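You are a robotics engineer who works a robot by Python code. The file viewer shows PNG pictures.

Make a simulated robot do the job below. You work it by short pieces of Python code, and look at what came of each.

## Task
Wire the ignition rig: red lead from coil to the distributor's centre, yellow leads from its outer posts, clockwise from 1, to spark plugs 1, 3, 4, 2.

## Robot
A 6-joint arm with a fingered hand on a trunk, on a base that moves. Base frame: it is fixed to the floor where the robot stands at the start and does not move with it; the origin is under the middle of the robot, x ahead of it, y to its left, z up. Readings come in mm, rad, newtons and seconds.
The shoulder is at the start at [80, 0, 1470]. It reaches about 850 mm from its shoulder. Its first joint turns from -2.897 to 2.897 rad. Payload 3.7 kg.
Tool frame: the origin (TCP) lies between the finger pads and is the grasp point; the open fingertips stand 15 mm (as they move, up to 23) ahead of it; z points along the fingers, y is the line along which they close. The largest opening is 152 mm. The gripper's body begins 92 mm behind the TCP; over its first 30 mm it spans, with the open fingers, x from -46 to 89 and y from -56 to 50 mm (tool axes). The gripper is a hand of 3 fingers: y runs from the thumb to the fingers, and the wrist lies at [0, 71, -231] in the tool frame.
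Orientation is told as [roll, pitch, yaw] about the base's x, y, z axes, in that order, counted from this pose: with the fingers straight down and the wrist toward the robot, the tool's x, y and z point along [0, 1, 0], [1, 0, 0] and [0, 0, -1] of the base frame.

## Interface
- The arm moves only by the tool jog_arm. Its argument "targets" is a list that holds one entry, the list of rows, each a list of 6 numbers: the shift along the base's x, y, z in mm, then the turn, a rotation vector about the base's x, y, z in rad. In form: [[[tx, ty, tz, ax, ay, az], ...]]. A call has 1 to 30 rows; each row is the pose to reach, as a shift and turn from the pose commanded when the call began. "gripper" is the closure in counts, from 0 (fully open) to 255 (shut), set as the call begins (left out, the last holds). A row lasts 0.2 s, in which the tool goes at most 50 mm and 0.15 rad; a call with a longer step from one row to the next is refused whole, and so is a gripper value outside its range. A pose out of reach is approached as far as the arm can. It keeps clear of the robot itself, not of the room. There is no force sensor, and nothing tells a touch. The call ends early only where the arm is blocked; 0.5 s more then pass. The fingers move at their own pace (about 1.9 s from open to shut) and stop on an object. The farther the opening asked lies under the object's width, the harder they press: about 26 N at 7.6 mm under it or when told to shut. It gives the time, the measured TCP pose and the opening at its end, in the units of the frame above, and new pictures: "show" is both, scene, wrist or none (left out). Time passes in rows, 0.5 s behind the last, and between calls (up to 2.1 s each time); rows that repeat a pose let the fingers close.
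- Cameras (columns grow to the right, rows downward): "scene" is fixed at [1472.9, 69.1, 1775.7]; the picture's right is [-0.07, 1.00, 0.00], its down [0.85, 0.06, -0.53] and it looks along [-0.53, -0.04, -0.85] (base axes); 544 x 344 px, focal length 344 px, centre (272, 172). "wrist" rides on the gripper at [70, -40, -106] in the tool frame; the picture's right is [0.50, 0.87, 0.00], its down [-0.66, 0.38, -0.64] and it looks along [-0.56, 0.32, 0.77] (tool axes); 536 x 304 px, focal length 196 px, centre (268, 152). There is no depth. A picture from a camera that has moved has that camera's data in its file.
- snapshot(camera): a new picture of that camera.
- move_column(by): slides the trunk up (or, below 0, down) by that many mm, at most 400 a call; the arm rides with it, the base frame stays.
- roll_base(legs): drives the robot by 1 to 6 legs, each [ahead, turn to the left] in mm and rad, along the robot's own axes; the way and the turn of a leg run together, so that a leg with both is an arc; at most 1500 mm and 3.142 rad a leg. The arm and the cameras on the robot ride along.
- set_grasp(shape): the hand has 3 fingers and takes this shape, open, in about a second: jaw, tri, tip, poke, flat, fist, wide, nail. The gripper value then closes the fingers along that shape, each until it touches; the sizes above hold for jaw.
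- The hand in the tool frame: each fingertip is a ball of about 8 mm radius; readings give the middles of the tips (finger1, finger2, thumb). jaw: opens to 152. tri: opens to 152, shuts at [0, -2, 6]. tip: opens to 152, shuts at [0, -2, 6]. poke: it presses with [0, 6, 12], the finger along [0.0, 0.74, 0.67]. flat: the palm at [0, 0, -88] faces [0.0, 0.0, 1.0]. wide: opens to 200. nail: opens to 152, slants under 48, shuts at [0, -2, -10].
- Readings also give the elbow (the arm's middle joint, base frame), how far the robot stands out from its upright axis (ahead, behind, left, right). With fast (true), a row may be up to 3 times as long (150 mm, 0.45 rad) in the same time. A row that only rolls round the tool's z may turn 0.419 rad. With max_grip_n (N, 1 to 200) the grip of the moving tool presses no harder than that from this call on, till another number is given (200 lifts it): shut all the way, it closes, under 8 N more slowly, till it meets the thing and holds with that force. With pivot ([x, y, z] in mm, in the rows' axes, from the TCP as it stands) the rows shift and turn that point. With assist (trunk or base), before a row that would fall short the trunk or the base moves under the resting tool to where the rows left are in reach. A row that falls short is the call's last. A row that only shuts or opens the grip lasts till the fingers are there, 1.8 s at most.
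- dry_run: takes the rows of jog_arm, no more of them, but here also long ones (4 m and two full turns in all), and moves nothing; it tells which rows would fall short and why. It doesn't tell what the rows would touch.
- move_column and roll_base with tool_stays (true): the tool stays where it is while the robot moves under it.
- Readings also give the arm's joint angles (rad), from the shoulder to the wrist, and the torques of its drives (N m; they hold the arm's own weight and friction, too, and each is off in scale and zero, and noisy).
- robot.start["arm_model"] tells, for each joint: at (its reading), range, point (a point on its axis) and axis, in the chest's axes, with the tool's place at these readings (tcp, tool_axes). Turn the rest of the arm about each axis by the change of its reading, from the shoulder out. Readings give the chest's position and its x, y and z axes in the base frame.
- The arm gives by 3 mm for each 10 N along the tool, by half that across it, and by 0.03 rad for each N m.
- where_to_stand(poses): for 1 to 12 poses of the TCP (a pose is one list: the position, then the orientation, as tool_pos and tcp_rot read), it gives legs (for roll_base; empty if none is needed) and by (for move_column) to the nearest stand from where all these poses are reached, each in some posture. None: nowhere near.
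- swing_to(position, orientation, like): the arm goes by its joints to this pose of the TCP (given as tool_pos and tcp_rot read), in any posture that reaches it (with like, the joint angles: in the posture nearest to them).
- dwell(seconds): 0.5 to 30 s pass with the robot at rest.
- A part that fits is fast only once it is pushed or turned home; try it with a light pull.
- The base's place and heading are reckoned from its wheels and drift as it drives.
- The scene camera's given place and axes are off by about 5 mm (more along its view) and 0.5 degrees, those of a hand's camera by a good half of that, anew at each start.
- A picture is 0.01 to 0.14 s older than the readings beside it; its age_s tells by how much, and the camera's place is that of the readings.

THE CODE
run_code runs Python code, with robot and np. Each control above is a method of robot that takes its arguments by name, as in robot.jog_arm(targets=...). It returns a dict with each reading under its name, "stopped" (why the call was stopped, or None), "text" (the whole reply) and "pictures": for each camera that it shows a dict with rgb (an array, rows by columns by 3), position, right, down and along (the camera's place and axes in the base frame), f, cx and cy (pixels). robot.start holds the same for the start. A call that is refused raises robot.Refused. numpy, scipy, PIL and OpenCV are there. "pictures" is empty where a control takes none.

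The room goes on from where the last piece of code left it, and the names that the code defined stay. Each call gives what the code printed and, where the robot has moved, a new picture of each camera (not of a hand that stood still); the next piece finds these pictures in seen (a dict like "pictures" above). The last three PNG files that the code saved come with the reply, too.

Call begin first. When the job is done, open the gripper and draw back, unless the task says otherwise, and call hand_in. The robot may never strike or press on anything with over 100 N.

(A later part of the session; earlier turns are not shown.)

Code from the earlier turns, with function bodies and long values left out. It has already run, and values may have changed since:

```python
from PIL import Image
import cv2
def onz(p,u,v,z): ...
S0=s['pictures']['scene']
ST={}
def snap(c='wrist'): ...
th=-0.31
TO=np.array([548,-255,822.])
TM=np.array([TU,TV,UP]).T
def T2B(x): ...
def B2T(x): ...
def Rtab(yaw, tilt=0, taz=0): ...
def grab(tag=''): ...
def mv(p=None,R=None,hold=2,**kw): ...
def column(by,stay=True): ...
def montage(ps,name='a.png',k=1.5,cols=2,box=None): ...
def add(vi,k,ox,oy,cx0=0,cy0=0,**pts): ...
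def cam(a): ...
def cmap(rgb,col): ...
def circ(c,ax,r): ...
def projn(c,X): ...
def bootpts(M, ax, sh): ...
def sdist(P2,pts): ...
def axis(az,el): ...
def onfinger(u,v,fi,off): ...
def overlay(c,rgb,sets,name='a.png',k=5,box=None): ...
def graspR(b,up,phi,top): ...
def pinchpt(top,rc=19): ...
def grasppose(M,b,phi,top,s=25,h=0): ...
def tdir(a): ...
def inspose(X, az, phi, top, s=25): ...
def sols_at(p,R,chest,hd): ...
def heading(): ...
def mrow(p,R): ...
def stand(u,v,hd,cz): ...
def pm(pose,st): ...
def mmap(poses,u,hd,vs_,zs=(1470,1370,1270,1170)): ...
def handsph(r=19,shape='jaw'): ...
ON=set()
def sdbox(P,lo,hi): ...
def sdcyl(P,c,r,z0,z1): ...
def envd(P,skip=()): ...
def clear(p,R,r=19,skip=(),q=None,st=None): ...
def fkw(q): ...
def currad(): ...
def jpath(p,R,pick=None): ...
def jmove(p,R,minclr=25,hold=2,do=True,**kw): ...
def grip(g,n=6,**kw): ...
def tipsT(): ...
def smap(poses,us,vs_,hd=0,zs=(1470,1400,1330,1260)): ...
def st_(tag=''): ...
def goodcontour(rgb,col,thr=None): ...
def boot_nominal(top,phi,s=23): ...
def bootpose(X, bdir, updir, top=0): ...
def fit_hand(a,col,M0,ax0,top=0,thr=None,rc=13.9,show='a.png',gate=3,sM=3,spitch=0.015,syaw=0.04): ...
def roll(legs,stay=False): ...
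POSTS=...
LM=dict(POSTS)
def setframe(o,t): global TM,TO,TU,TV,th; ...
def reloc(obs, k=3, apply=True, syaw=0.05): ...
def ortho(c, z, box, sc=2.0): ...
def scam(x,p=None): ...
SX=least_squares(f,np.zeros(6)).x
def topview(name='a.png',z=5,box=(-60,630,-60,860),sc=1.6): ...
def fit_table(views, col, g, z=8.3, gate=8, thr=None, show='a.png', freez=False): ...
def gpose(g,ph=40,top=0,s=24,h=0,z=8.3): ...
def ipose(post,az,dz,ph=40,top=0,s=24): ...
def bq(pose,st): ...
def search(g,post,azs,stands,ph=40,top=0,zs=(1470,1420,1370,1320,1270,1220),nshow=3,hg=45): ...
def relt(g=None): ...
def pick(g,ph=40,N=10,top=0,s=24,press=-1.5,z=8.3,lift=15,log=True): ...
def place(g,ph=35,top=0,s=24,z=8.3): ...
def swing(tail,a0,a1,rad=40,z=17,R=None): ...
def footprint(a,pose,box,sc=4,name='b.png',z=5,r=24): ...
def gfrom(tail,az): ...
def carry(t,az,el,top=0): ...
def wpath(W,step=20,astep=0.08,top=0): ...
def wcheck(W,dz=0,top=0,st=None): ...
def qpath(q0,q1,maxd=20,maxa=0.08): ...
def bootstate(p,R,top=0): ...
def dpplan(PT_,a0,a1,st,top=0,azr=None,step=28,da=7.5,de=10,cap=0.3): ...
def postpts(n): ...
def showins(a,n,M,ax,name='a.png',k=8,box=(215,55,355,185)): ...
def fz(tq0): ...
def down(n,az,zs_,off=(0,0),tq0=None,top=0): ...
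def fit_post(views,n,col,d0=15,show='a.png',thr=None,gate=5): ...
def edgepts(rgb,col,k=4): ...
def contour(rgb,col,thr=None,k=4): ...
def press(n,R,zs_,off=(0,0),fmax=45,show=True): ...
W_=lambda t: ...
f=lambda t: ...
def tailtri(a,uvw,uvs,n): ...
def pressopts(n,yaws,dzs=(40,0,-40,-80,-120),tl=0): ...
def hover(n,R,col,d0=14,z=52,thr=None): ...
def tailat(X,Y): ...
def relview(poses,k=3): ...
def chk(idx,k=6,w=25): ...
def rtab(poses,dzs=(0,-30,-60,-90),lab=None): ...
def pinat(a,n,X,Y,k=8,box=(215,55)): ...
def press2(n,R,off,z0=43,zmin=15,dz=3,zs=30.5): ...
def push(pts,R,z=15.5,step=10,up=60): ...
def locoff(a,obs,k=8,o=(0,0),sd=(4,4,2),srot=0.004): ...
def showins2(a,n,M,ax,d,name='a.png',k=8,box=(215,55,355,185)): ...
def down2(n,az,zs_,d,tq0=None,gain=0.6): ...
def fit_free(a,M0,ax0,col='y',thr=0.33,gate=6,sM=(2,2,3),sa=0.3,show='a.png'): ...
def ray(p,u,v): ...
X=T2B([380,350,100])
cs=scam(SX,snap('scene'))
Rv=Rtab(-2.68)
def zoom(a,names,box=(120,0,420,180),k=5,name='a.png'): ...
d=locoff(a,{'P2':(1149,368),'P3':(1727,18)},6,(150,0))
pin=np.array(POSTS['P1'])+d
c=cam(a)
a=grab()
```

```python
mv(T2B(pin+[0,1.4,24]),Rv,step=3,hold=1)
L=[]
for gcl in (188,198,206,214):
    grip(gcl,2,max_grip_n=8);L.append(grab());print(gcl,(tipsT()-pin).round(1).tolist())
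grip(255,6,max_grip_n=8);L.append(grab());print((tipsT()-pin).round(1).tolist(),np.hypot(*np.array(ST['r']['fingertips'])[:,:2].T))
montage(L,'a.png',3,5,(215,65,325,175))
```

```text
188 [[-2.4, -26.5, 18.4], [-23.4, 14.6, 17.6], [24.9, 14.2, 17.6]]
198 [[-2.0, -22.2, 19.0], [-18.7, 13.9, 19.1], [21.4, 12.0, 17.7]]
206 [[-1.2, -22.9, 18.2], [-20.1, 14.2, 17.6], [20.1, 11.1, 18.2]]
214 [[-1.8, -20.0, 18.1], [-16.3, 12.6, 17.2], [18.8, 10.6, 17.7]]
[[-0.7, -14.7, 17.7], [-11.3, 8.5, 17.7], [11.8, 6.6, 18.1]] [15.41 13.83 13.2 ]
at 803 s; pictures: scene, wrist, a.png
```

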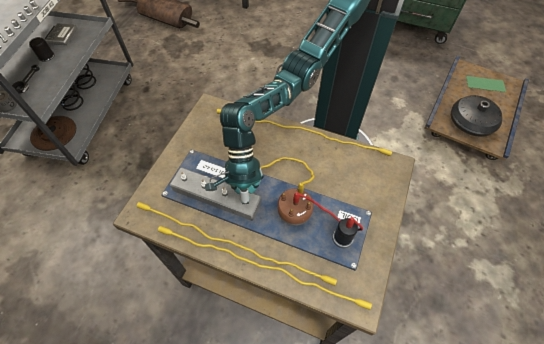

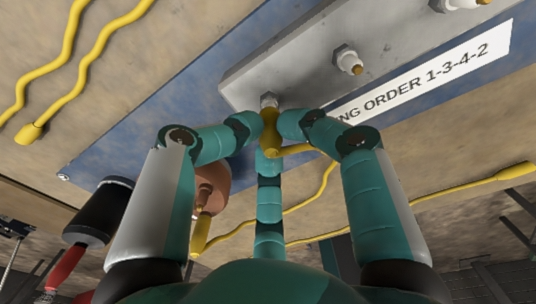

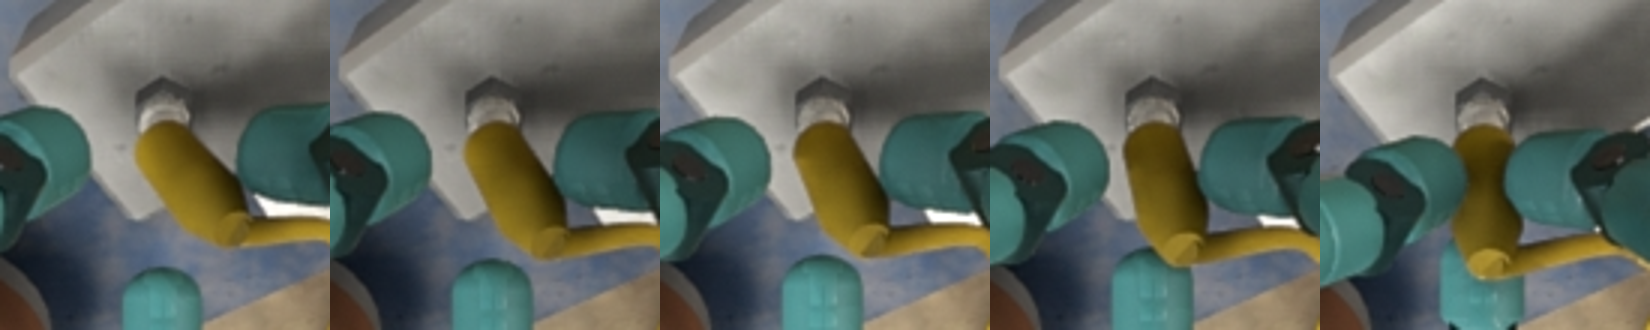

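```python
grip(255,4,max_grip_n=20);print((tipsT()-pin).round(1).tolist(),np.hypot(*np.array(ST['r']['fingertips'])[:,:2].T))
def gpush(pin,R,zs_,off=(0,0),tq0=None):
    L=[]
    for z in zs_:
        mv(T2B(pin+[*off,z]),R,step=3,hold=1)
        if tq0 is None:tq0=np.array(ST['r']['joint torques'])
        T=tipsT();F=fz(tq0);e=(ST['p']-ST['cp'])@TM
        print('z',z,'err',e.round(1),'F',F.round(1),'tips mean',(T.mean(0)-pin).round(1),'r',np.hypot(*np.array(ST['r']['fingertips'])[:,:2].T).round(1))
        L.append(grab())
        if F[2]>30 or ST['r']['stopped']:break
    montage(L[-8:],'a.png',4,4,(215,65,325,175));return tq0
tq=gpush(pin,Rv,[24,21,18,15,12,9],off=(0,1.2))
```

```text
[[0.4, -13.2, 17.9], [-10.8, 8.7, 19.0], [12.2, 6.6, 19.0]] [13.82 13.73 13.3 ]
z 24 err [ 0.3 -0.4 -0.3] F [0. 0. 0.] tips mean [ 0.6  0.9 18.6] r [13.8 13.7 13.3]
z 21 err [0.6 0.2 0.8] F [-0.1 -0.2  0.6] tips mean [ 0.7  1.  16.5] r [13.8 13.3 13.3]
z 18 err [ 0.4 -0.5  3.4] F [-0.4 -0.3  2.9] tips mean [ 0.5  0.3 16.1] r [13.8 13.3 13.3]
z 15 err [ 1.6 -0.3  2.7] F [-0.2  0.2  2.3] tips mean [ 1.7  0.5 12.4] r [13.8 13.3 13.3]
z 12 err [-0.3 -1.2  3.3] F [-1.  -0.6  4.2] tips mean [-0.9 -0.8 10. ] r [13.8 13.3 10.8]
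z 9 err [2.6 0.2 6.8] F [-1.5 -0.7  6.8] tips mean [ 2.5  0.9 10.5] r [13.8 12.3 10.8]
at 809 s; pictures: scene, wrist, a.png
```

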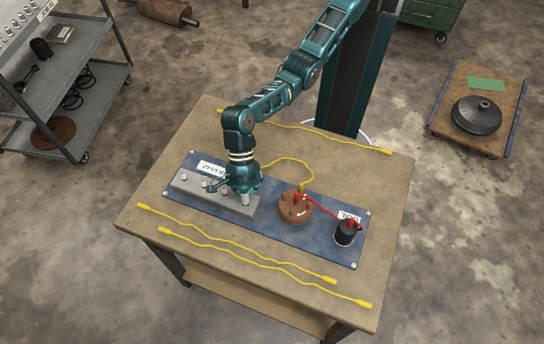

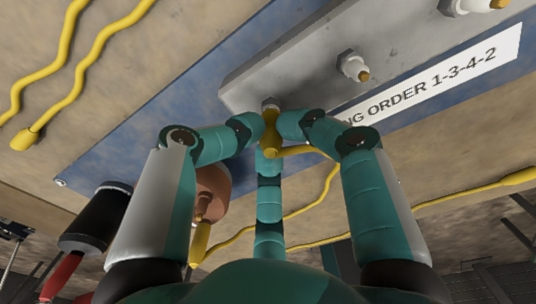

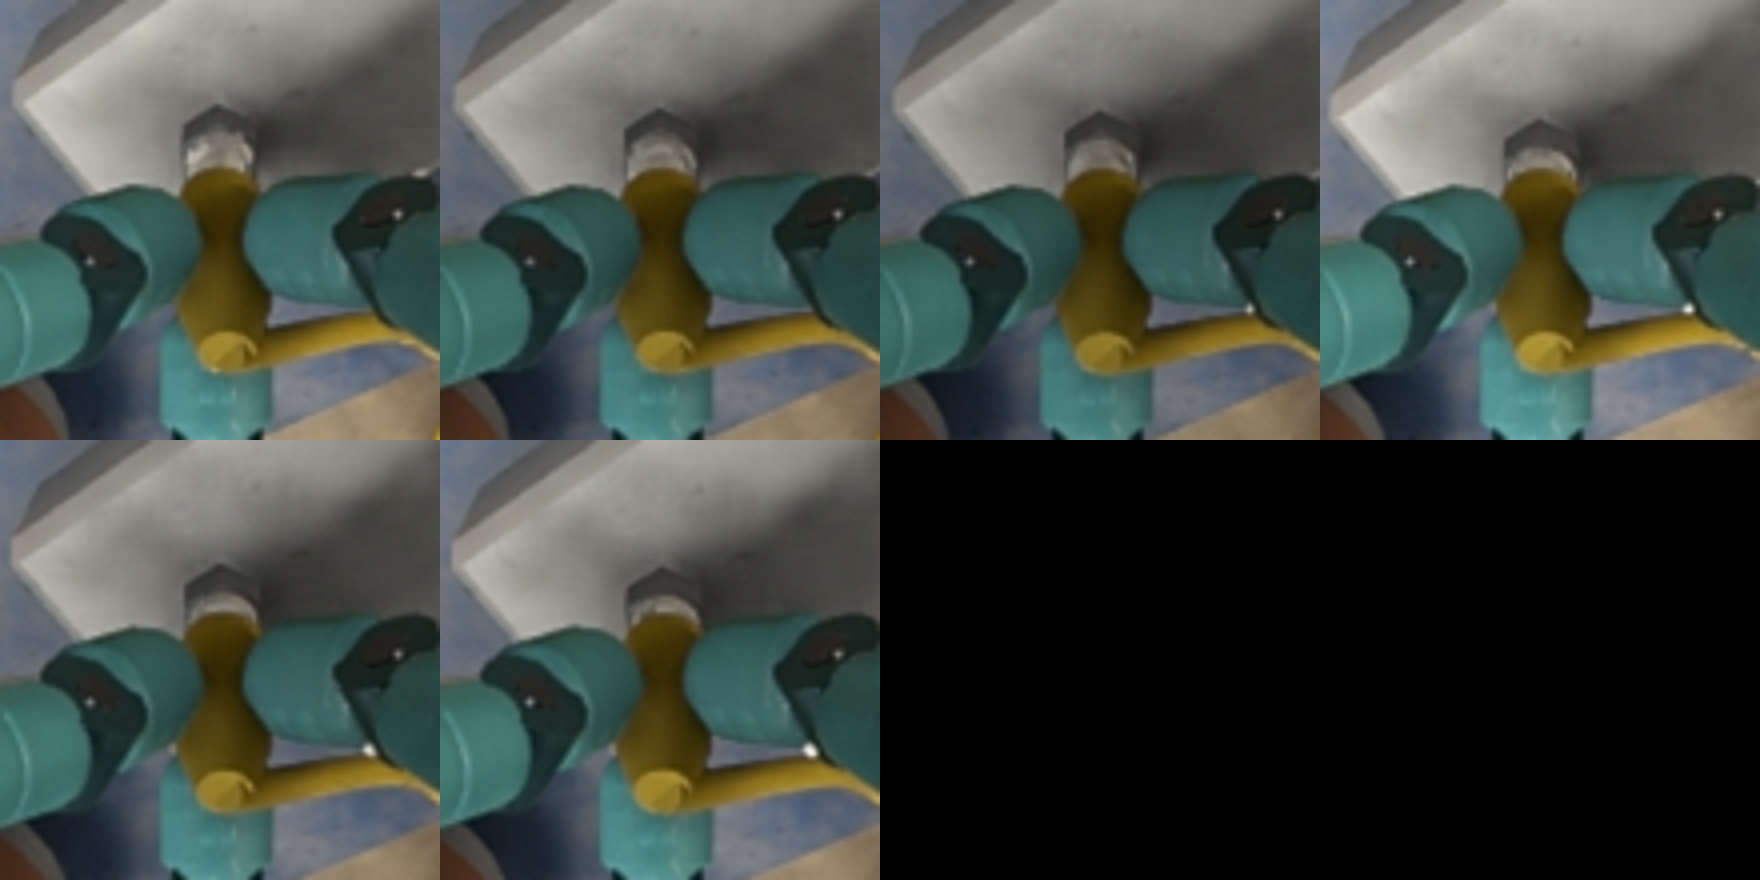

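```python
gpush(pin,Rv,[6,3,0,-3,-6],off=(-1,1.2),tq0=tq);
```

```text
z 6 err [0.6 0.1 6. ] F [ 0.3 -0.7  9.5] tips mean [0.1 0.6 7. ] r [15.3 12.3 12.8]
z 3 err [ 1.5 -0.2  9.9] F [ 0.1  0.3 11. ] tips mean [1.  0.3 7.9] r [15.3 12.3 12.8]
z 0 err [ 2.3 -0.5  9.5] F [ 0.4  0.4 10.7] tips mean [ 1.8 -0.1  4.6] r [15.3 12.2 12.8]
z -3 err [ 2.3 -0.5 12.3] F [ 0.2  0.6 12.8] tips mean [ 1.9 -0.1  4.4] r [15.3 12.2 12.8]
z -6 err [ 1.1 -0.5 12.8] F [-0.3  0.7 15. ] tips mean [ 0.6 -0.2  1.9] r [15.3 12.2 12.8]
at 813 s; pictures: scene, wrist, a.png
```

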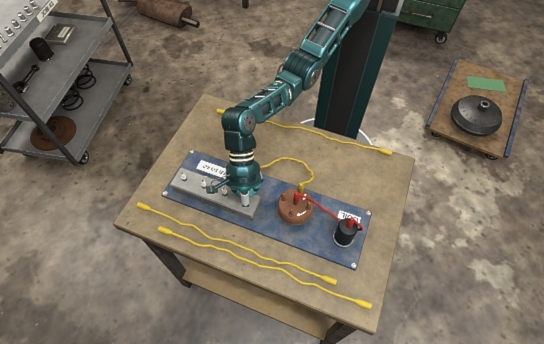

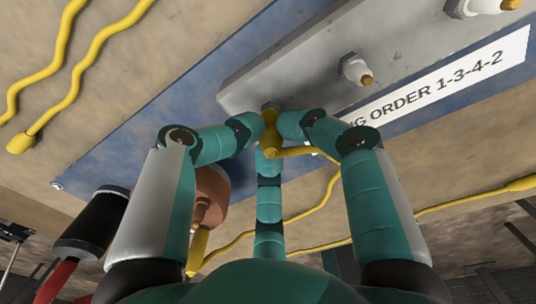

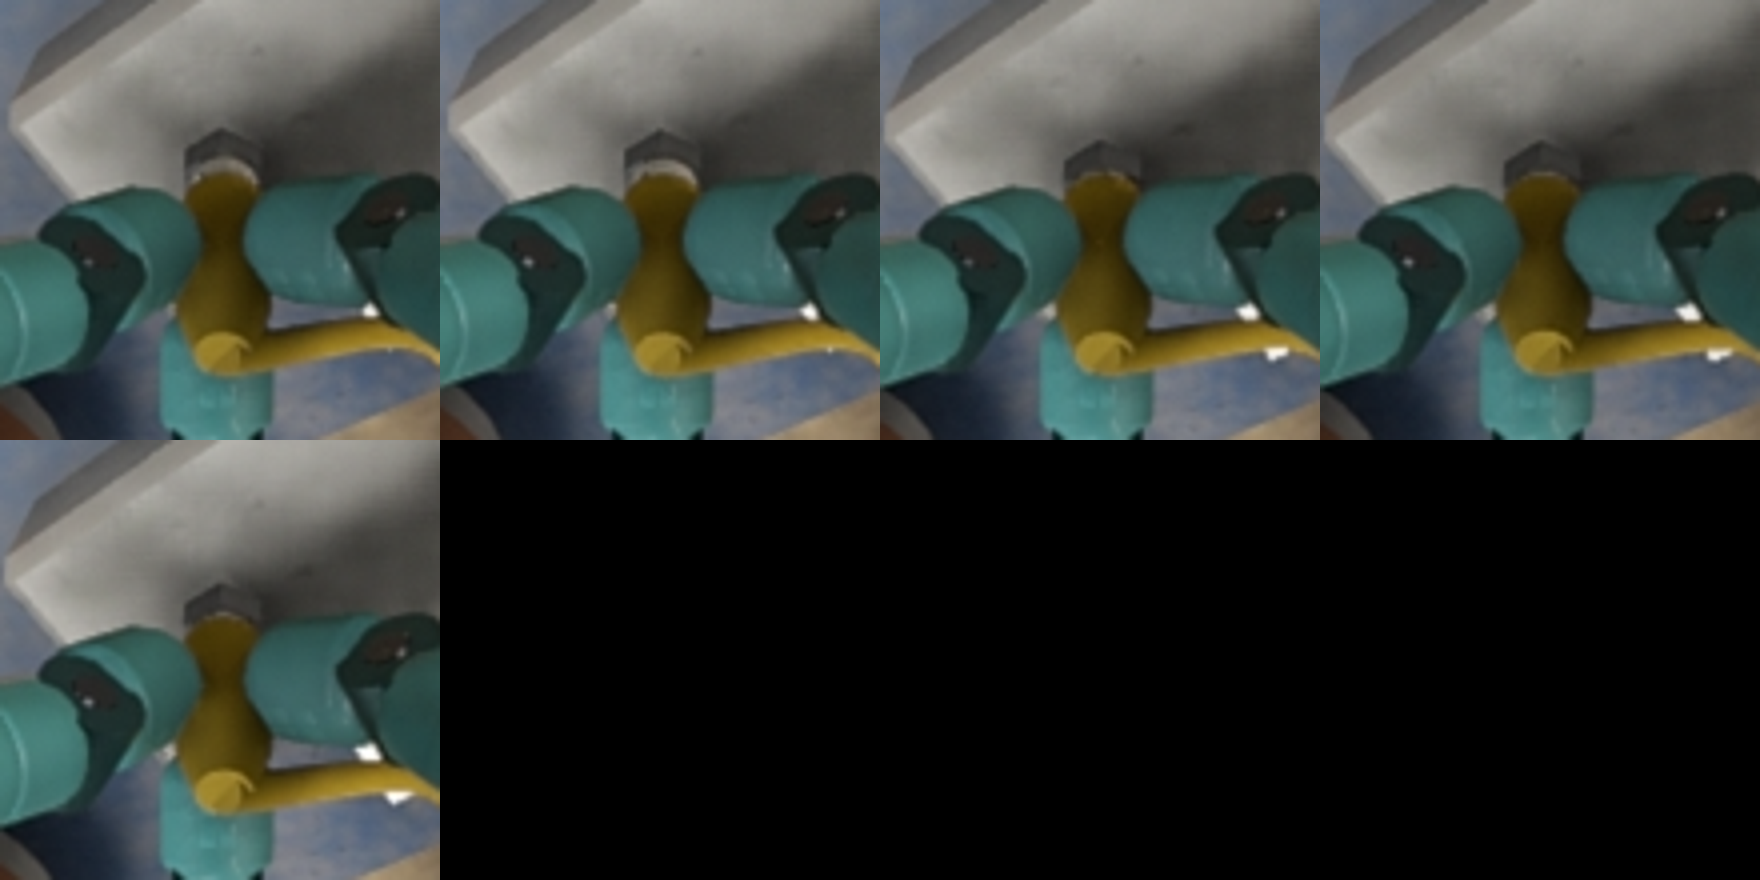

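```python
gpush(pin,Rv,[2,7,10,13,15,10],off=(0,1.2),tq0=tq);
```

```text
z 2 err [ 0.6 -1.9  7.1] F [-0.3 -1.4  7.7] tips mean [ 0.9 -1.2  3.9] r [14.3 12.2 12.8]
z 7 err [ 0.6 -1.9  2.6] F [ 0.8 -2.   2.9] tips mean [ 0.9 -1.2  4.4] r [14.3 12.2 12.8]
z 10 err [ 0.8 -0.7 -0.2] F [ 1.9 -0.6 -0.4] tips mean [1.  0.  4.6] r [14.3 12.2 12.8]
z 13 err [ 0.8 -0.7 -3. ] F [ 0.6 -0.6 -1.9] tips mean [ 1.2 -0.2  4.7] r [14.3 11.4 12.8]
z 15 err [ 0.9 -0.7 -4.9] F [ 1.1 -1.7 -3.1] tips mean [ 1.3 -0.2  4.8] r [14.3 11.4 12.8]
z 10 err [ 0.8 -0.7 -0.1] F [ 0.8 -0.8  0.5] tips mean [ 1.2 -0.1  4.6] r [14.3 11.4 12.8]
at 817 s; pictures: scene, wrist, a.png
```

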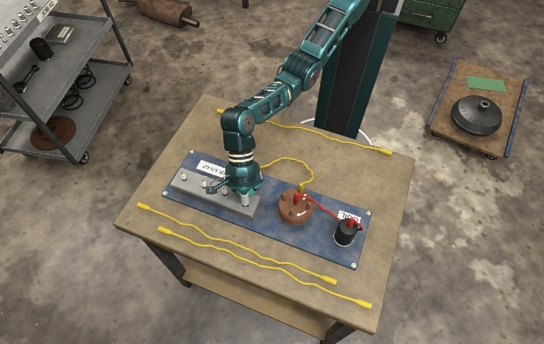

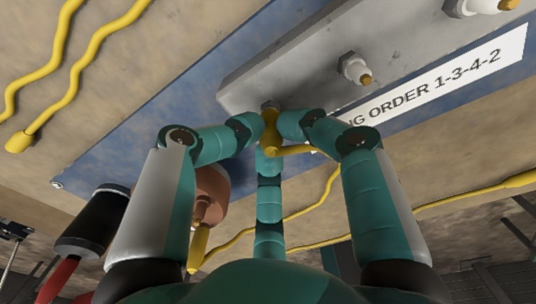

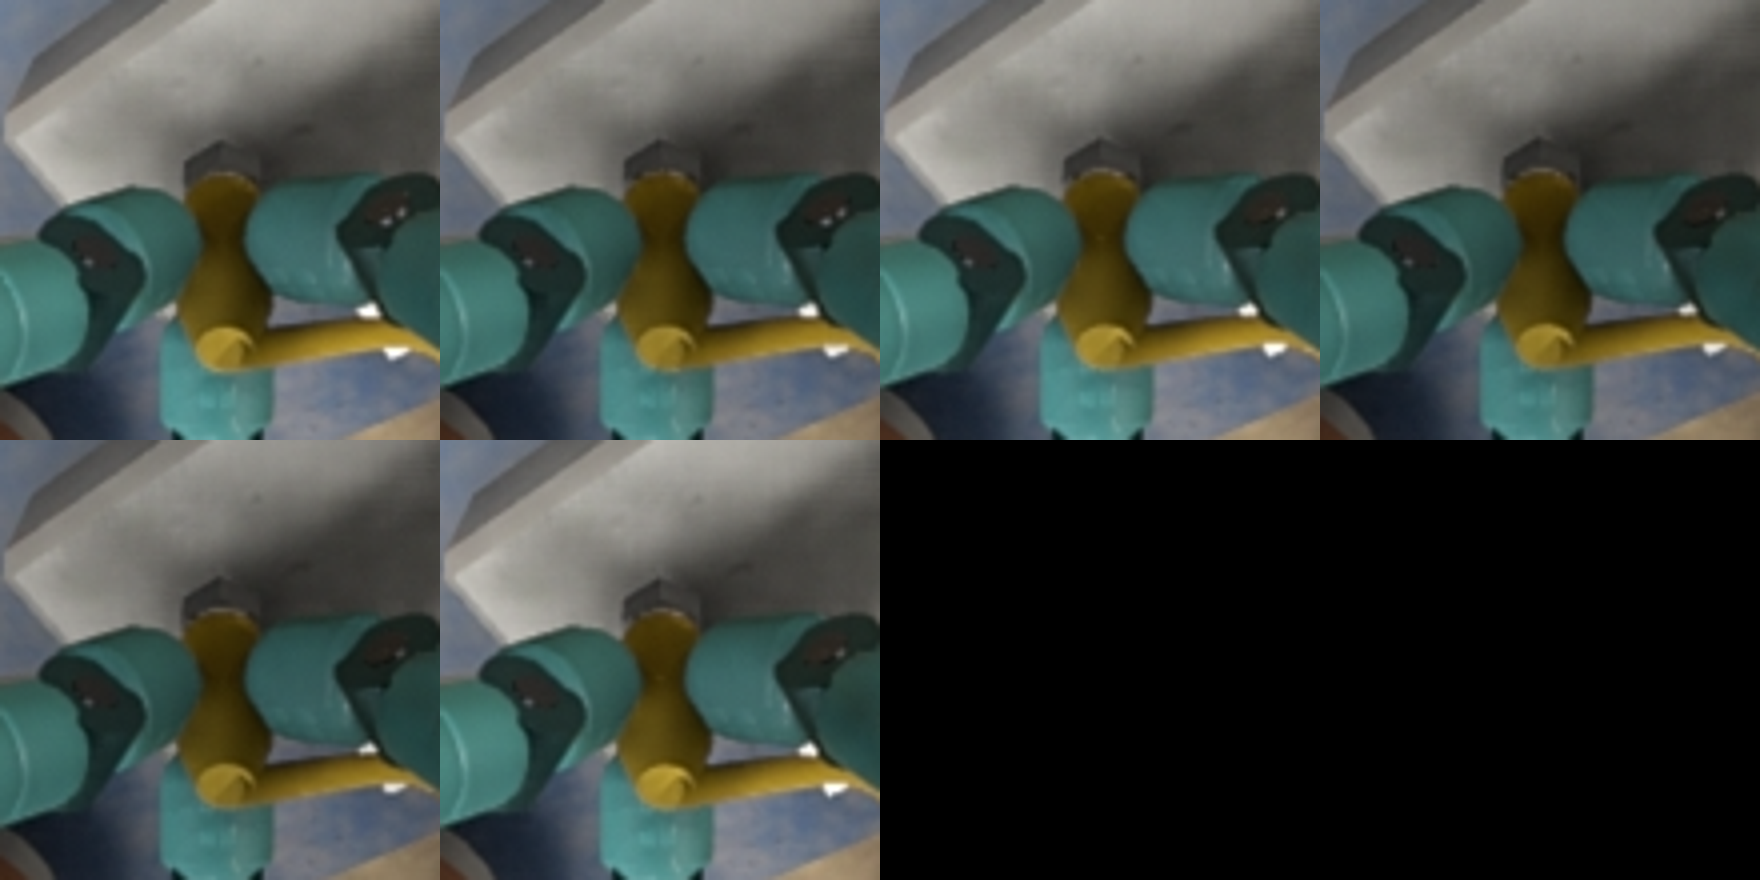

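```python
grip(185,5,max_grip_n=200)
mv(T2B(pin+[0,1,55]),Rv,step=8,hold=2,gripper=170);ON.add('P1')
a=grab();Mb,Ab=fit_free(a,pin+[0,0,-20],[0,0,1],sM=(0.7,0.7,3),sa=0.1)
mv(T2B([330,380,260]),Rv,step=25,hold=1)
topview('b.png')
```

```text
mouth [383.31 351.05  59.94] dM [-0.93  0.61 -3.53] axis [0.01 0.01 1.  ] tilt 0.8 to 54 n 83 rms 0.22
at 823 s; pictures: scene, wrist, a.png, b.png
```

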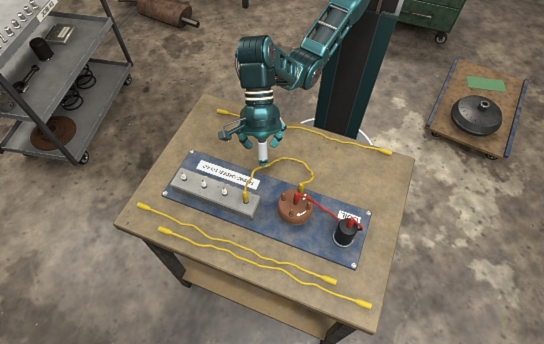

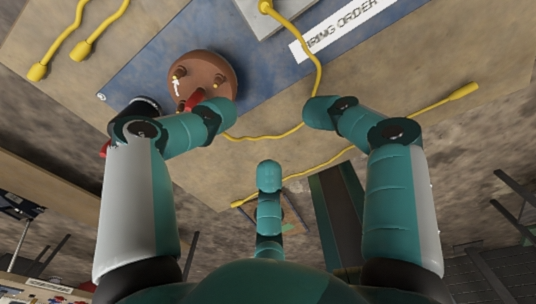

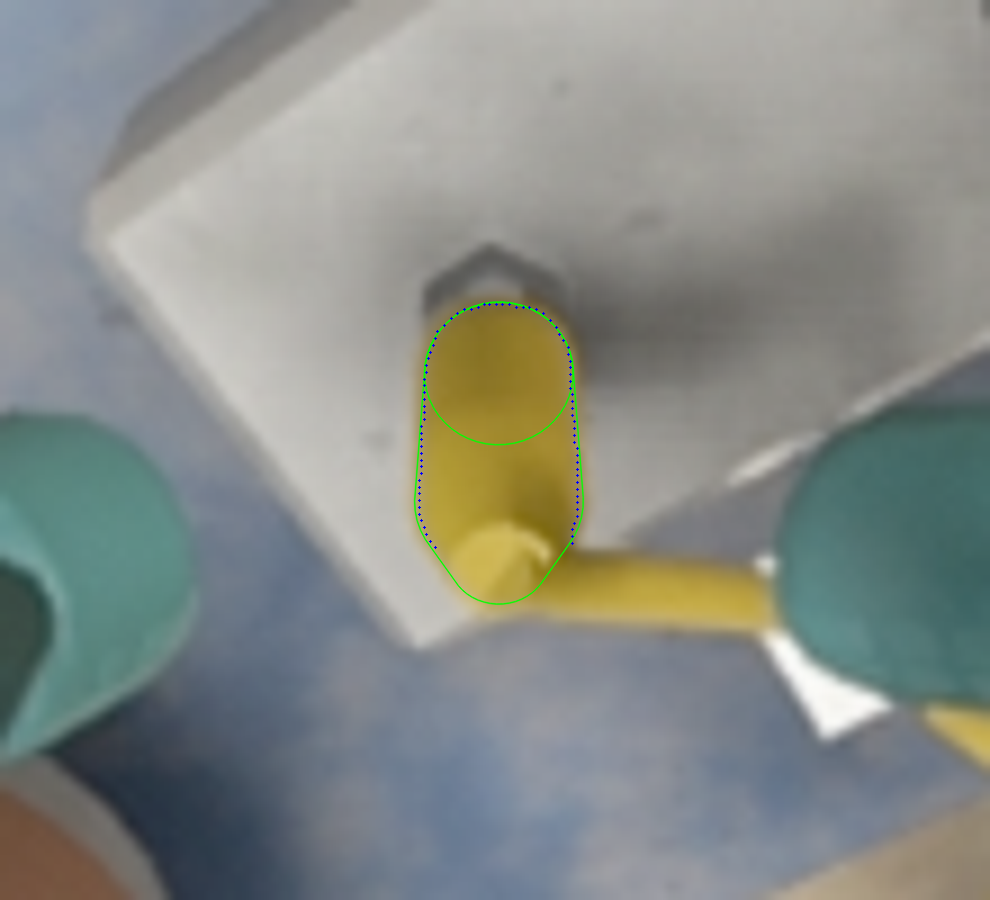

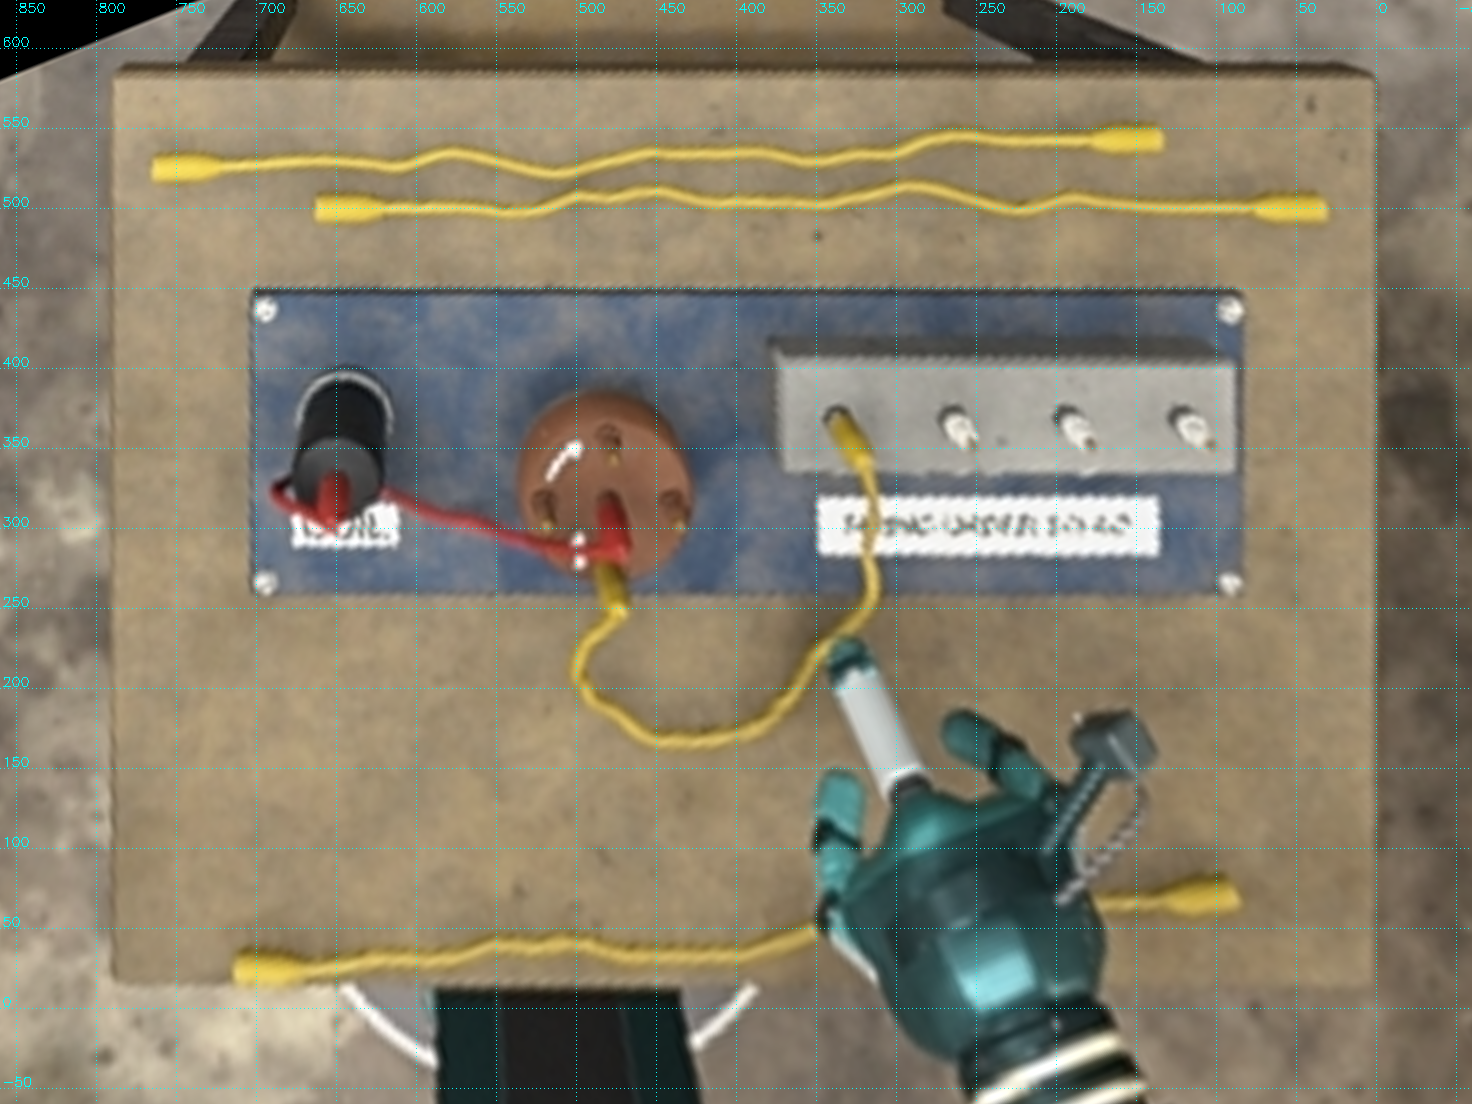

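```python
for post,azs in (('DL',(20,30,45,55,65,75,90,105,120,135,150)),('DF',(-60,-45,-30,0,30,45,60)),('DR',(210,225,240,270,300,315,330))):
    for ph in (38,44):
        print(post,ph,[(az,*clear(*ipose(post,az,-11,ph),17,skip=(post,'cap'))) for az in azs])
```

```text
DL 38 [(20, -1.1, 'DC', 14), (30, 3.6, 'DC', 14), (45, 9.3, 'CO', 38), (55, 10.6, 'CO', 38), (65, 15.7, 'DC', 12), (75, 6.8, 'CO', 10), (90, 10.4, 'CO', 10), (105, 16.3, 'DN', 26), (120, 10.6, 'DN', 26), (135, 7.1, 'DN', 26), (150, 3.5, 'DC', 26)]
DL 44 [(20, 0.5, 'DC', 14), (30, 5.3, 'DC', 14), (45, 0.2, 'CO', 38), (55, 0.8, 'CO', 38), (65, 11.7, 'CO', 39), (75, 0.7, 'CO', 10), (90, 5.4, 'CO', 11), (105, 17.7, 'DN', 26), (120, 11.5, 'DN', 26), (135, 7.2, 'DN', 26), (150, 5.2, 'DC', 26)]
DF 38 [(-60, 3.5, 'DC', 14), (-45, 9.9, 'DC', 13), (-30, 14.3, 'DC', 12), (0, 21.9, 'DC', 12), (30, 14.3, 'DC', 24), (45, 9.9, 'DC', 25), (60, 3.5, 'DC', 26)]
DF 44 [(-60, 5.2, 'DC', 14), (-45, 10.7, 'DC', 12), (-30, 14.4, 'DC', 12), (0, 21.9, 'DC', 12), (30, 14.4, 'DC', 24), (45, 10.7, 'DC', 24), (60, 1.9, 'CO', 38)]
DR 38 [(210, 3.5, 'DC', 14), (225, 7.0, 'DN', 14), (240, 10.6, 'DN', 14), (270, 22.0, 'DC', 12), (300, 14.4, 'DC', 24), (315, 9.9, 'DC', 25), (330, 3.5, 'DC', 26)]
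DR 44 [(210, 5.3, 'DC', 14), (225, 7.2, 'DN', 14), (240, 11.5, 'DN', 14), (270, 22.0, 'DC', 12), (300, 14.4, 'DC', 24), (315, 10.7, 'DC', 24), (330, 5.3, 'DC', 26)]
at 823 s; pictures: none, as the robot has not moved
```

```python
fst=[(895,v,np.pi) for v in range(0,850,50)]
g3L=np.array([485,662,90.]);g4L=np.array([525,765,90.]);g3R=np.array([499,30,-90.]);g4R=np.array([542,133,-90.])
print('y3L->DL');search(g3L,'DL',[65],fst,ph=38,nshow=10)
print('y4L->DF');search(g4L,'DF',[30,45],fst,nshow=8)
for az in (-90,-110,-130):
    print('y3R',az);search(gfrom((499,70),az),'P3',[-45,-20],fst,nshow=4)
print(B2T(S0['position']))
```

```text
y3L->DL
DL 65 m 0.56 at (895, 300, 3.141592653589793, 1420) [ 0.59  0.1   1.32 -0.05 -0.66  1.78] [ 0.83  0.69  0.65  1.2  -1.25  2.08]
DL 65 m 0.52 at (895, 350, 3.141592653589793, 1420) [ 0.45  0.02  1.42 -0.2  -0.7   1.99] [ 0.76  0.51  0.99  1.15 -1.24  2.26]
DL 65 m 0.49 at (895, 250, 3.141592653589793, 1370) [ 0.7   0.16  1.43  0.07 -0.84  1.61] [ 0.9   0.85  0.52  1.19 -1.32  2.09]
DL 65 m 0.46 at (895, 200, 3.141592653589793, 1270) [ 0.8   0.28  1.64  0.13 -1.18  1.53] [ 0.95  1.    0.58  1.15 -1.45  2.26]
DL 65 m 0.45 at (895, 400, 3.141592653589793, 1470) [ 0.28  0.03  1.21 -0.46 -0.55  2.36] [ 0.67  0.43  0.93  1.21 -1.11  2.16]
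DL 65 m 0.39 at (895, 450, 3.141592653589793, 1470) [ 0.1  -0.    1.24 -0.61 -0.65  2.61] [ 0.57  0.31  1.12  1.17 -1.04  2.28]
DL 65 m 0.22 at (895, 500, 3.141592653589793, 1420) [-0.08 -0.06  1.51 -0.6  -0.92  2.66] [ 0.46  0.21  1.47  1.01 -1.05  2.58]
DL 65 m 0.18 at (895, 700, 3.141592653589793, 1270) [-0.69  0.17  1.8  -0.74 -1.7   2.82] [-0.11  0.22  2.04  0.37 -1.16 -2.83]
DL 65 m 0.12 at (895, 550, 3.141592653589793, 1420) [-0.26 -0.04  1.48 -0.68 -1.02  2.83] [ 0.33  0.15  1.55  0.94 -0.96  2.69]
DL 65 m 0.09 at (895, 650, 3.141592653589793, 1220) [-0.57  0.15  2.04 -0.72 -1.79  2.6 ] [ 0.04  0.31  2.14  0.48 -1.38 -2.85]
y4L->DF
DF 30 m 0.46 at (895, 550, 3.141592653589793, 1420) [ 0.16 -0.18  1.64 -0.4  -0.82  2.36] [-0.09 -0.19  1.89 -0.37 -0.56 -2.1 ]
DF 30 m 0.43 at (895, 500, 3.141592653589793, 1420) [ 0.37 -0.14  1.61 -0.23 -0.76  2.09] [ 0.12 -0.19  1.89  0.   -0.53 -2.5 ]
DF 30 m 0.39 at (895, 600, 3.141592653589793, 1420) [-0.05 -0.18  1.65 -0.54 -0.92  2.61] [-0.3  -0.16  1.87 -0.65 -0.67 -1.79]
DF 30 m 0.30 at (895, 650, 3.141592653589793, 1370) [-0.27 -0.18  1.84 -0.58 -1.19  2.7 ] [-0.48 -0.09  1.99 -0.71 -0.93 -1.77]
DF 30 m 0.25 at (895, 700, 3.141592653589793, 1320) [-0.46 -0.12  1.97 -0.63 -1.46  2.75] [-0.63  0.03  2.06 -0.76 -1.16 -1.79]
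DF 30 m 0.22 at (895, 450, 3.141592653589793, 1320) [ 0.54 -0.09  1.94 -0.04 -1.11  1.81] [ 0.33 -0.09  2.19  0.23 -0.94 -2.71]
DF 30 m 0.20 at (895, 200, 3.141592653589793, 1420) [ 1.04  0.66  0.41  0.68 -0.48  0.8 ] [ 0.95  0.32  1.27  1.05 -0.91  2.58]
DF 30 m 0.19 at (895, 400, 3.141592653589793, 1270) [ 0.69  0.03  2.    0.06 -1.3   1.67] [ 0.5   0.04  2.26  0.38 -1.17 -2.8 ]
DF 45 m 0.39 at (895, 600, 3.141592653589793, 1420) [-0.05 -0.18  1.65 -0.54 -0.92  2.61] [-0.09 -0.14  1.85  0.09 -0.53 -2.59]
DF 45 m 0.38 at (895, 200, 3.141592653589793, 1420) [ 1.04  0.66  0.41  0.68 -0.48  0.8 ] [ 0.98  0.5   0.97  1.18 -1.12  2.3 ]
DF 45 m 0.36 at (895, 300, 3.141592653589793, 1470) [ 0.9   0.34  0.79  0.47 -0.46  1.1 ] [ 0.84  0.25  1.19  1.19 -0.97  2.32]
DF 45 m 0.35 at (895, 250, 3.141592653589793, 1420) [ 0.98  0.4   0.9   0.43 -0.64  1.12] [ 0.92  0.35  1.23  1.13 -1.1   2.44]
DF 45 m 0.33 at (895, 350, 3.141592653589793, 1470) [ 0.8   0.19  1.03  0.29 -0.5   1.34] [ 0.74  0.13  1.35  1.14 -0.9   2.42]
DF 45 m 0.31 at (895, 100, 3.141592653589793, 1270) [ 1.13  0.86  0.63  0.46 -0.88  1.03] [ 1.09  0.83  0.93  1.11 -1.33  2.53]
DF 45 m 0.30 at (895, 650, 3.141592653589793, 1370) [-0.27 -0.18  1.84 -0.58 -1.19  2.7 ] [-0.28 -0.1   2.   -0.2  -0.73 -2.29]
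DF 45 m 0.28 at (895, 150, 3.141592653589793, 1320) [ 1.09  0.65  0.84  0.43 -0.87  1.08] [ 1.04  0.64  1.11  1.1  -1.29  2.54]
y3R -90
P3 -45 m 0.07 at (895, 250, 3.141592653589793, 1470) [-0.11  0.4   0.69  0.46 -1.68 -0.77] [-0.56  0.39  0.88 -1.06 -1.82 -0.48]
P3 -45 m 0.04 at (895, 200, 3.141592653589793, 1470) [ 0.02  0.38  0.71  0.38 -1.74 -0.88] [-0.44  0.29  1.04 -1.11 -1.75 -0.58]
P3 -45 m 0.00 at (895, 300, 3.141592653589793, 1470) [-0.24  0.45  0.59  0.53 -1.59 -0.69] [-0.65  0.53  0.62 -0.99 -1.84 -0.32]
P3 -20 m 0.17 at (895, 300, 3.141592653589793, 1470) [-0.24  0.45  0.59  0.53 -1.59 -0.69] [-0.65  0.18  1.2  -1.17 -1.56 -0.72]
P3 -20 m 0.14 at (895, 400, 3.141592653589793, 1420) [-0.47  0.47  0.78  0.63 -1.64 -0.4 ] [-0.84  0.37  1.11 -1.15 -1.78 -0.74]
P3 -20 m 0.10 at (895, 450, 3.141592653589793, 1420) [-0.57  0.64  0.45  0.67 -1.46 -0.43] [-0.92  0.53  0.84 -1.11 -1.8  -0.6 ]
P3 -20 m 0.10 at (895, 250, 3.141592653589793, 1470) [-0.11  0.4   0.69  0.46 -1.68 -0.77] [-0.52  0.09  1.32 -1.19 -1.46 -0.79]
y3R -110
P3 -45 m 0.12 at (895, 200, 3.141592653589793, 1470) [ 0.06  0.18  1.04  0.56 -1.71 -0.57] [-0.44  0.29  1.04 -1.11 -1.75 -0.58]
P3 -45 m 0.07 at (895, 250, 3.141592653589793, 1470) [-0.09  0.18  1.04  0.62 -1.63 -0.45] [-0.56  0.39  0.88 -1.06 -1.82 -0.48]
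P3 -45 m 0.05 at (895, 150, 3.141592653589793, 1470) [ 0.21  0.2   1.    0.48 -1.77 -0.7 ] [-0.32  0.22  1.14 -1.15 -1.65 -0.66]
P3 -45 m 0.00 at (895, 300, 3.141592653589793, 1470) [-0.24  0.21  0.99  0.68 -1.54 -0.35] [-0.65  0.53  0.62 -0.99 -1.84 -0.32]
P3 -20 m 0.31 at (895, 300, 3.141592653589793, 1470) [-0.24  0.21  0.99  0.68 -1.54 -0.35] [-0.65  0.18  1.2  -1.17 -1.56 -0.72]
P3 -20 m 0.27 at (895, 350, 3.141592653589793, 1470) [-0.38  0.27  0.9   0.72 -1.43 -0.27] [-0.75  0.29  1.04 -1.15 -1.64 -0.63]
P3 -20 m 0.21 at (895, 400, 3.141592653589793, 1470) [-0.5   0.36  0.75  0.76 -1.31 -0.22] [-0.84  0.44  0.79 -1.11 -1.67 -0.51]
P3 -20 m 0.21 at (895, 250, 3.141592653589793, 1470) [-0.09  0.18  1.04  0.62 -1.63 -0.45] [-0.52  0.09  1.32 -1.19 -1.46 -0.79]
y3R -130
P3 -45 m 0.20 at (895, 150, 3.141592653589793, 1470) [ 0.23  0.03  1.23  0.63 -1.65 -0.4 ] [-0.32  0.22  1.14 -1.15 -1.65 -0.66]
P3 -45 m 0.15 at (895, 200, 3.141592653589793, 1470) [ 0.05  0.    1.26  0.69 -1.55 -0.27] [-0.44  0.29  1.04 -1.11 -1.75 -0.58]
P3 -45 m 0.11 at (895, 100, 3.141592653589793, 1470) [ 0.4   0.08  1.17  0.57 -1.73 -0.54] [-0.18  0.18  1.2  -1.18 -1.53 -0.73]
P3 -45 m 0.07 at (895, 250, 3.141592653589793, 1470) [-0.13  0.01  1.25  0.74 -1.44 -0.14] [-0.56  0.39  0.88 -1.06 -1.82 -0.48]
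P3 -20 m 0.43 at (895, 250, 3.141592653589793, 1470) [-0.13  0.01  1.25  0.74 -1.44 -0.14] [-0.52  0.09  1.32 -1.19 -1.46 -0.79]
P3 -20 m 0.35 at (895, 300, 3.141592653589793, 1470) [-0.3   0.04  1.21  0.77 -1.32 -0.02] [-0.65  0.18  1.2  -1.17 -1.56 -0.72]
P3 -20 m 0.31 at (895, 200, 3.141592653589793, 1470) [ 0.05  0.    1.26  0.69 -1.55 -0.27] [-0.37  0.02  1.4  -1.2  -1.33 -0.86]
P3 -20 m 0.27 at (895, 350, 3.141592653589793, 1470) [-0.46  0.1   1.14  0.79 -1.21  0.08] [-0.75  0.29  1.04 -1.15 -1.64 -0.63]
[796.41 590.81 953.25]
at 823 s; pictures: none, as the robot has not moved
```

```python
column(1468-ST['chest'][2],stay=False)
jmove(T2B([190,476,330]),Rtab(-2.68,0.6,0),gripper=170)
print({k:v for k,v in ST['r'].items() if 'out' in k or 'stand' in k})
hd=heading()-th;b=B2T(ST['chest'])
roll([[0,np.pi/2-hd],[1180-b[1],0],[0,-np.pi/2]])
```

```text
jpath 8 clear (187.4, 'DN', 12) box [190. 393. 326.] [329. 476. 432.] q [ 0.13  0.03  0.    2.42  0.44 -1.26  2.59]
{"joints allow a turn about the tool's z of": [0.349, -1.047], 'stands out': [538.0, 268.0, 304.0, 304.0]}
base [-278.77 1177.34  644.45] hd -0.082 tool [ 217.44 1139.71  330.05] q [ 0.13  0.03  0.    2.43  0.44 -1.25  2.59] None
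at 839 s; pictures: scene, wrist
```

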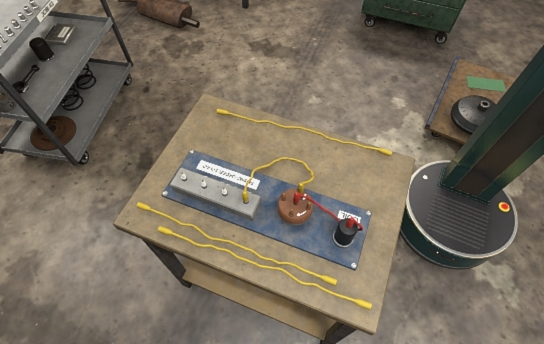

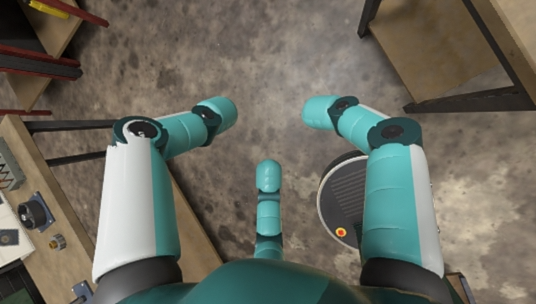

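```python
a=grab();Image.fromarray(ortho(cam(a),-822,(-800,1800,300,2600),0.45)).save('a.png')
cs=scam(SX,snap('scene'));Image.fromarray(ortho(cs,-822,(-800,1800,-400,2000),0.45)).save('b.png')
```

```text
at 839 s; pictures: a.png, b.png
```

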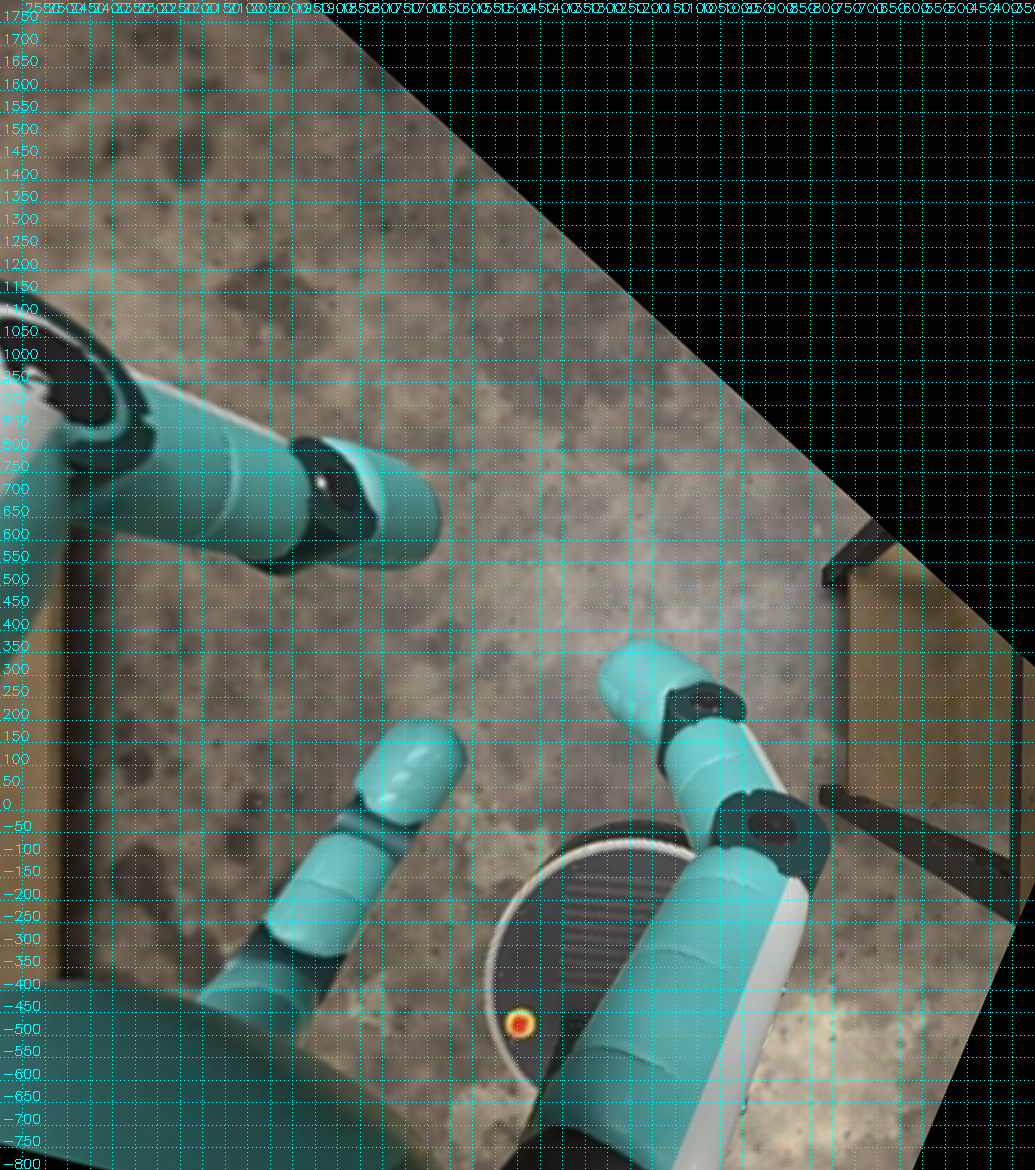

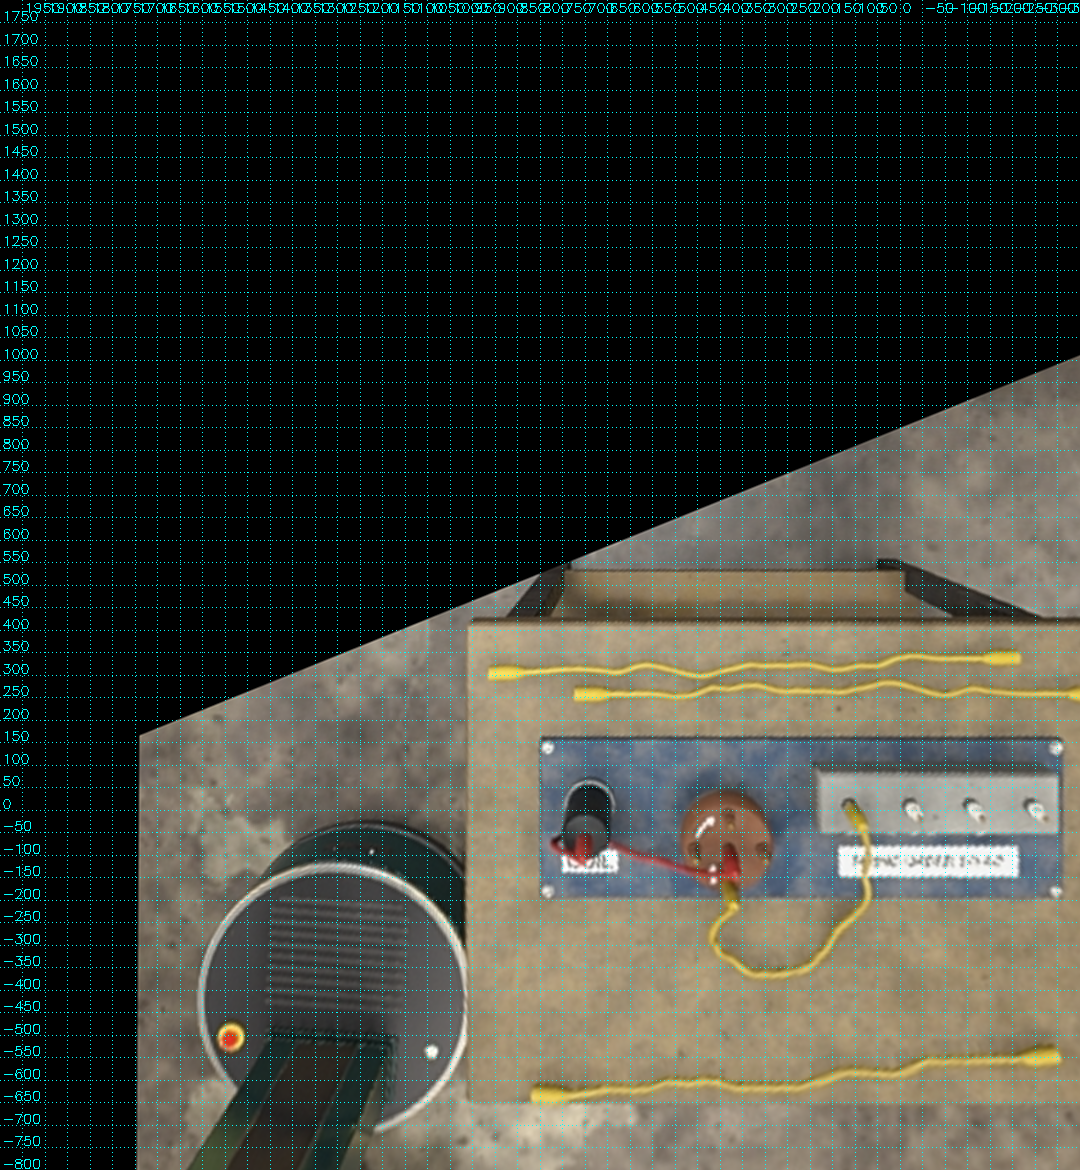

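```python
hd=heading()-th;b=B2T(ST['chest'])
roll([[0,-hd],[990-b[0],0],[0,-np.pi/2]])
a=grab();Image.fromarray(ortho(cam(a),-822,(0,2200,-600,1600),0.45)).save('a.png')
```

```text
base [1029.62 1181.96  644.35] hd -1.592 tool [1018.8   684.98  329.85] q [ 0.13  0.03  0.    2.43  0.44 -1.25  2.59] None
at 850 s; pictures: scene, wrist, a.png
```

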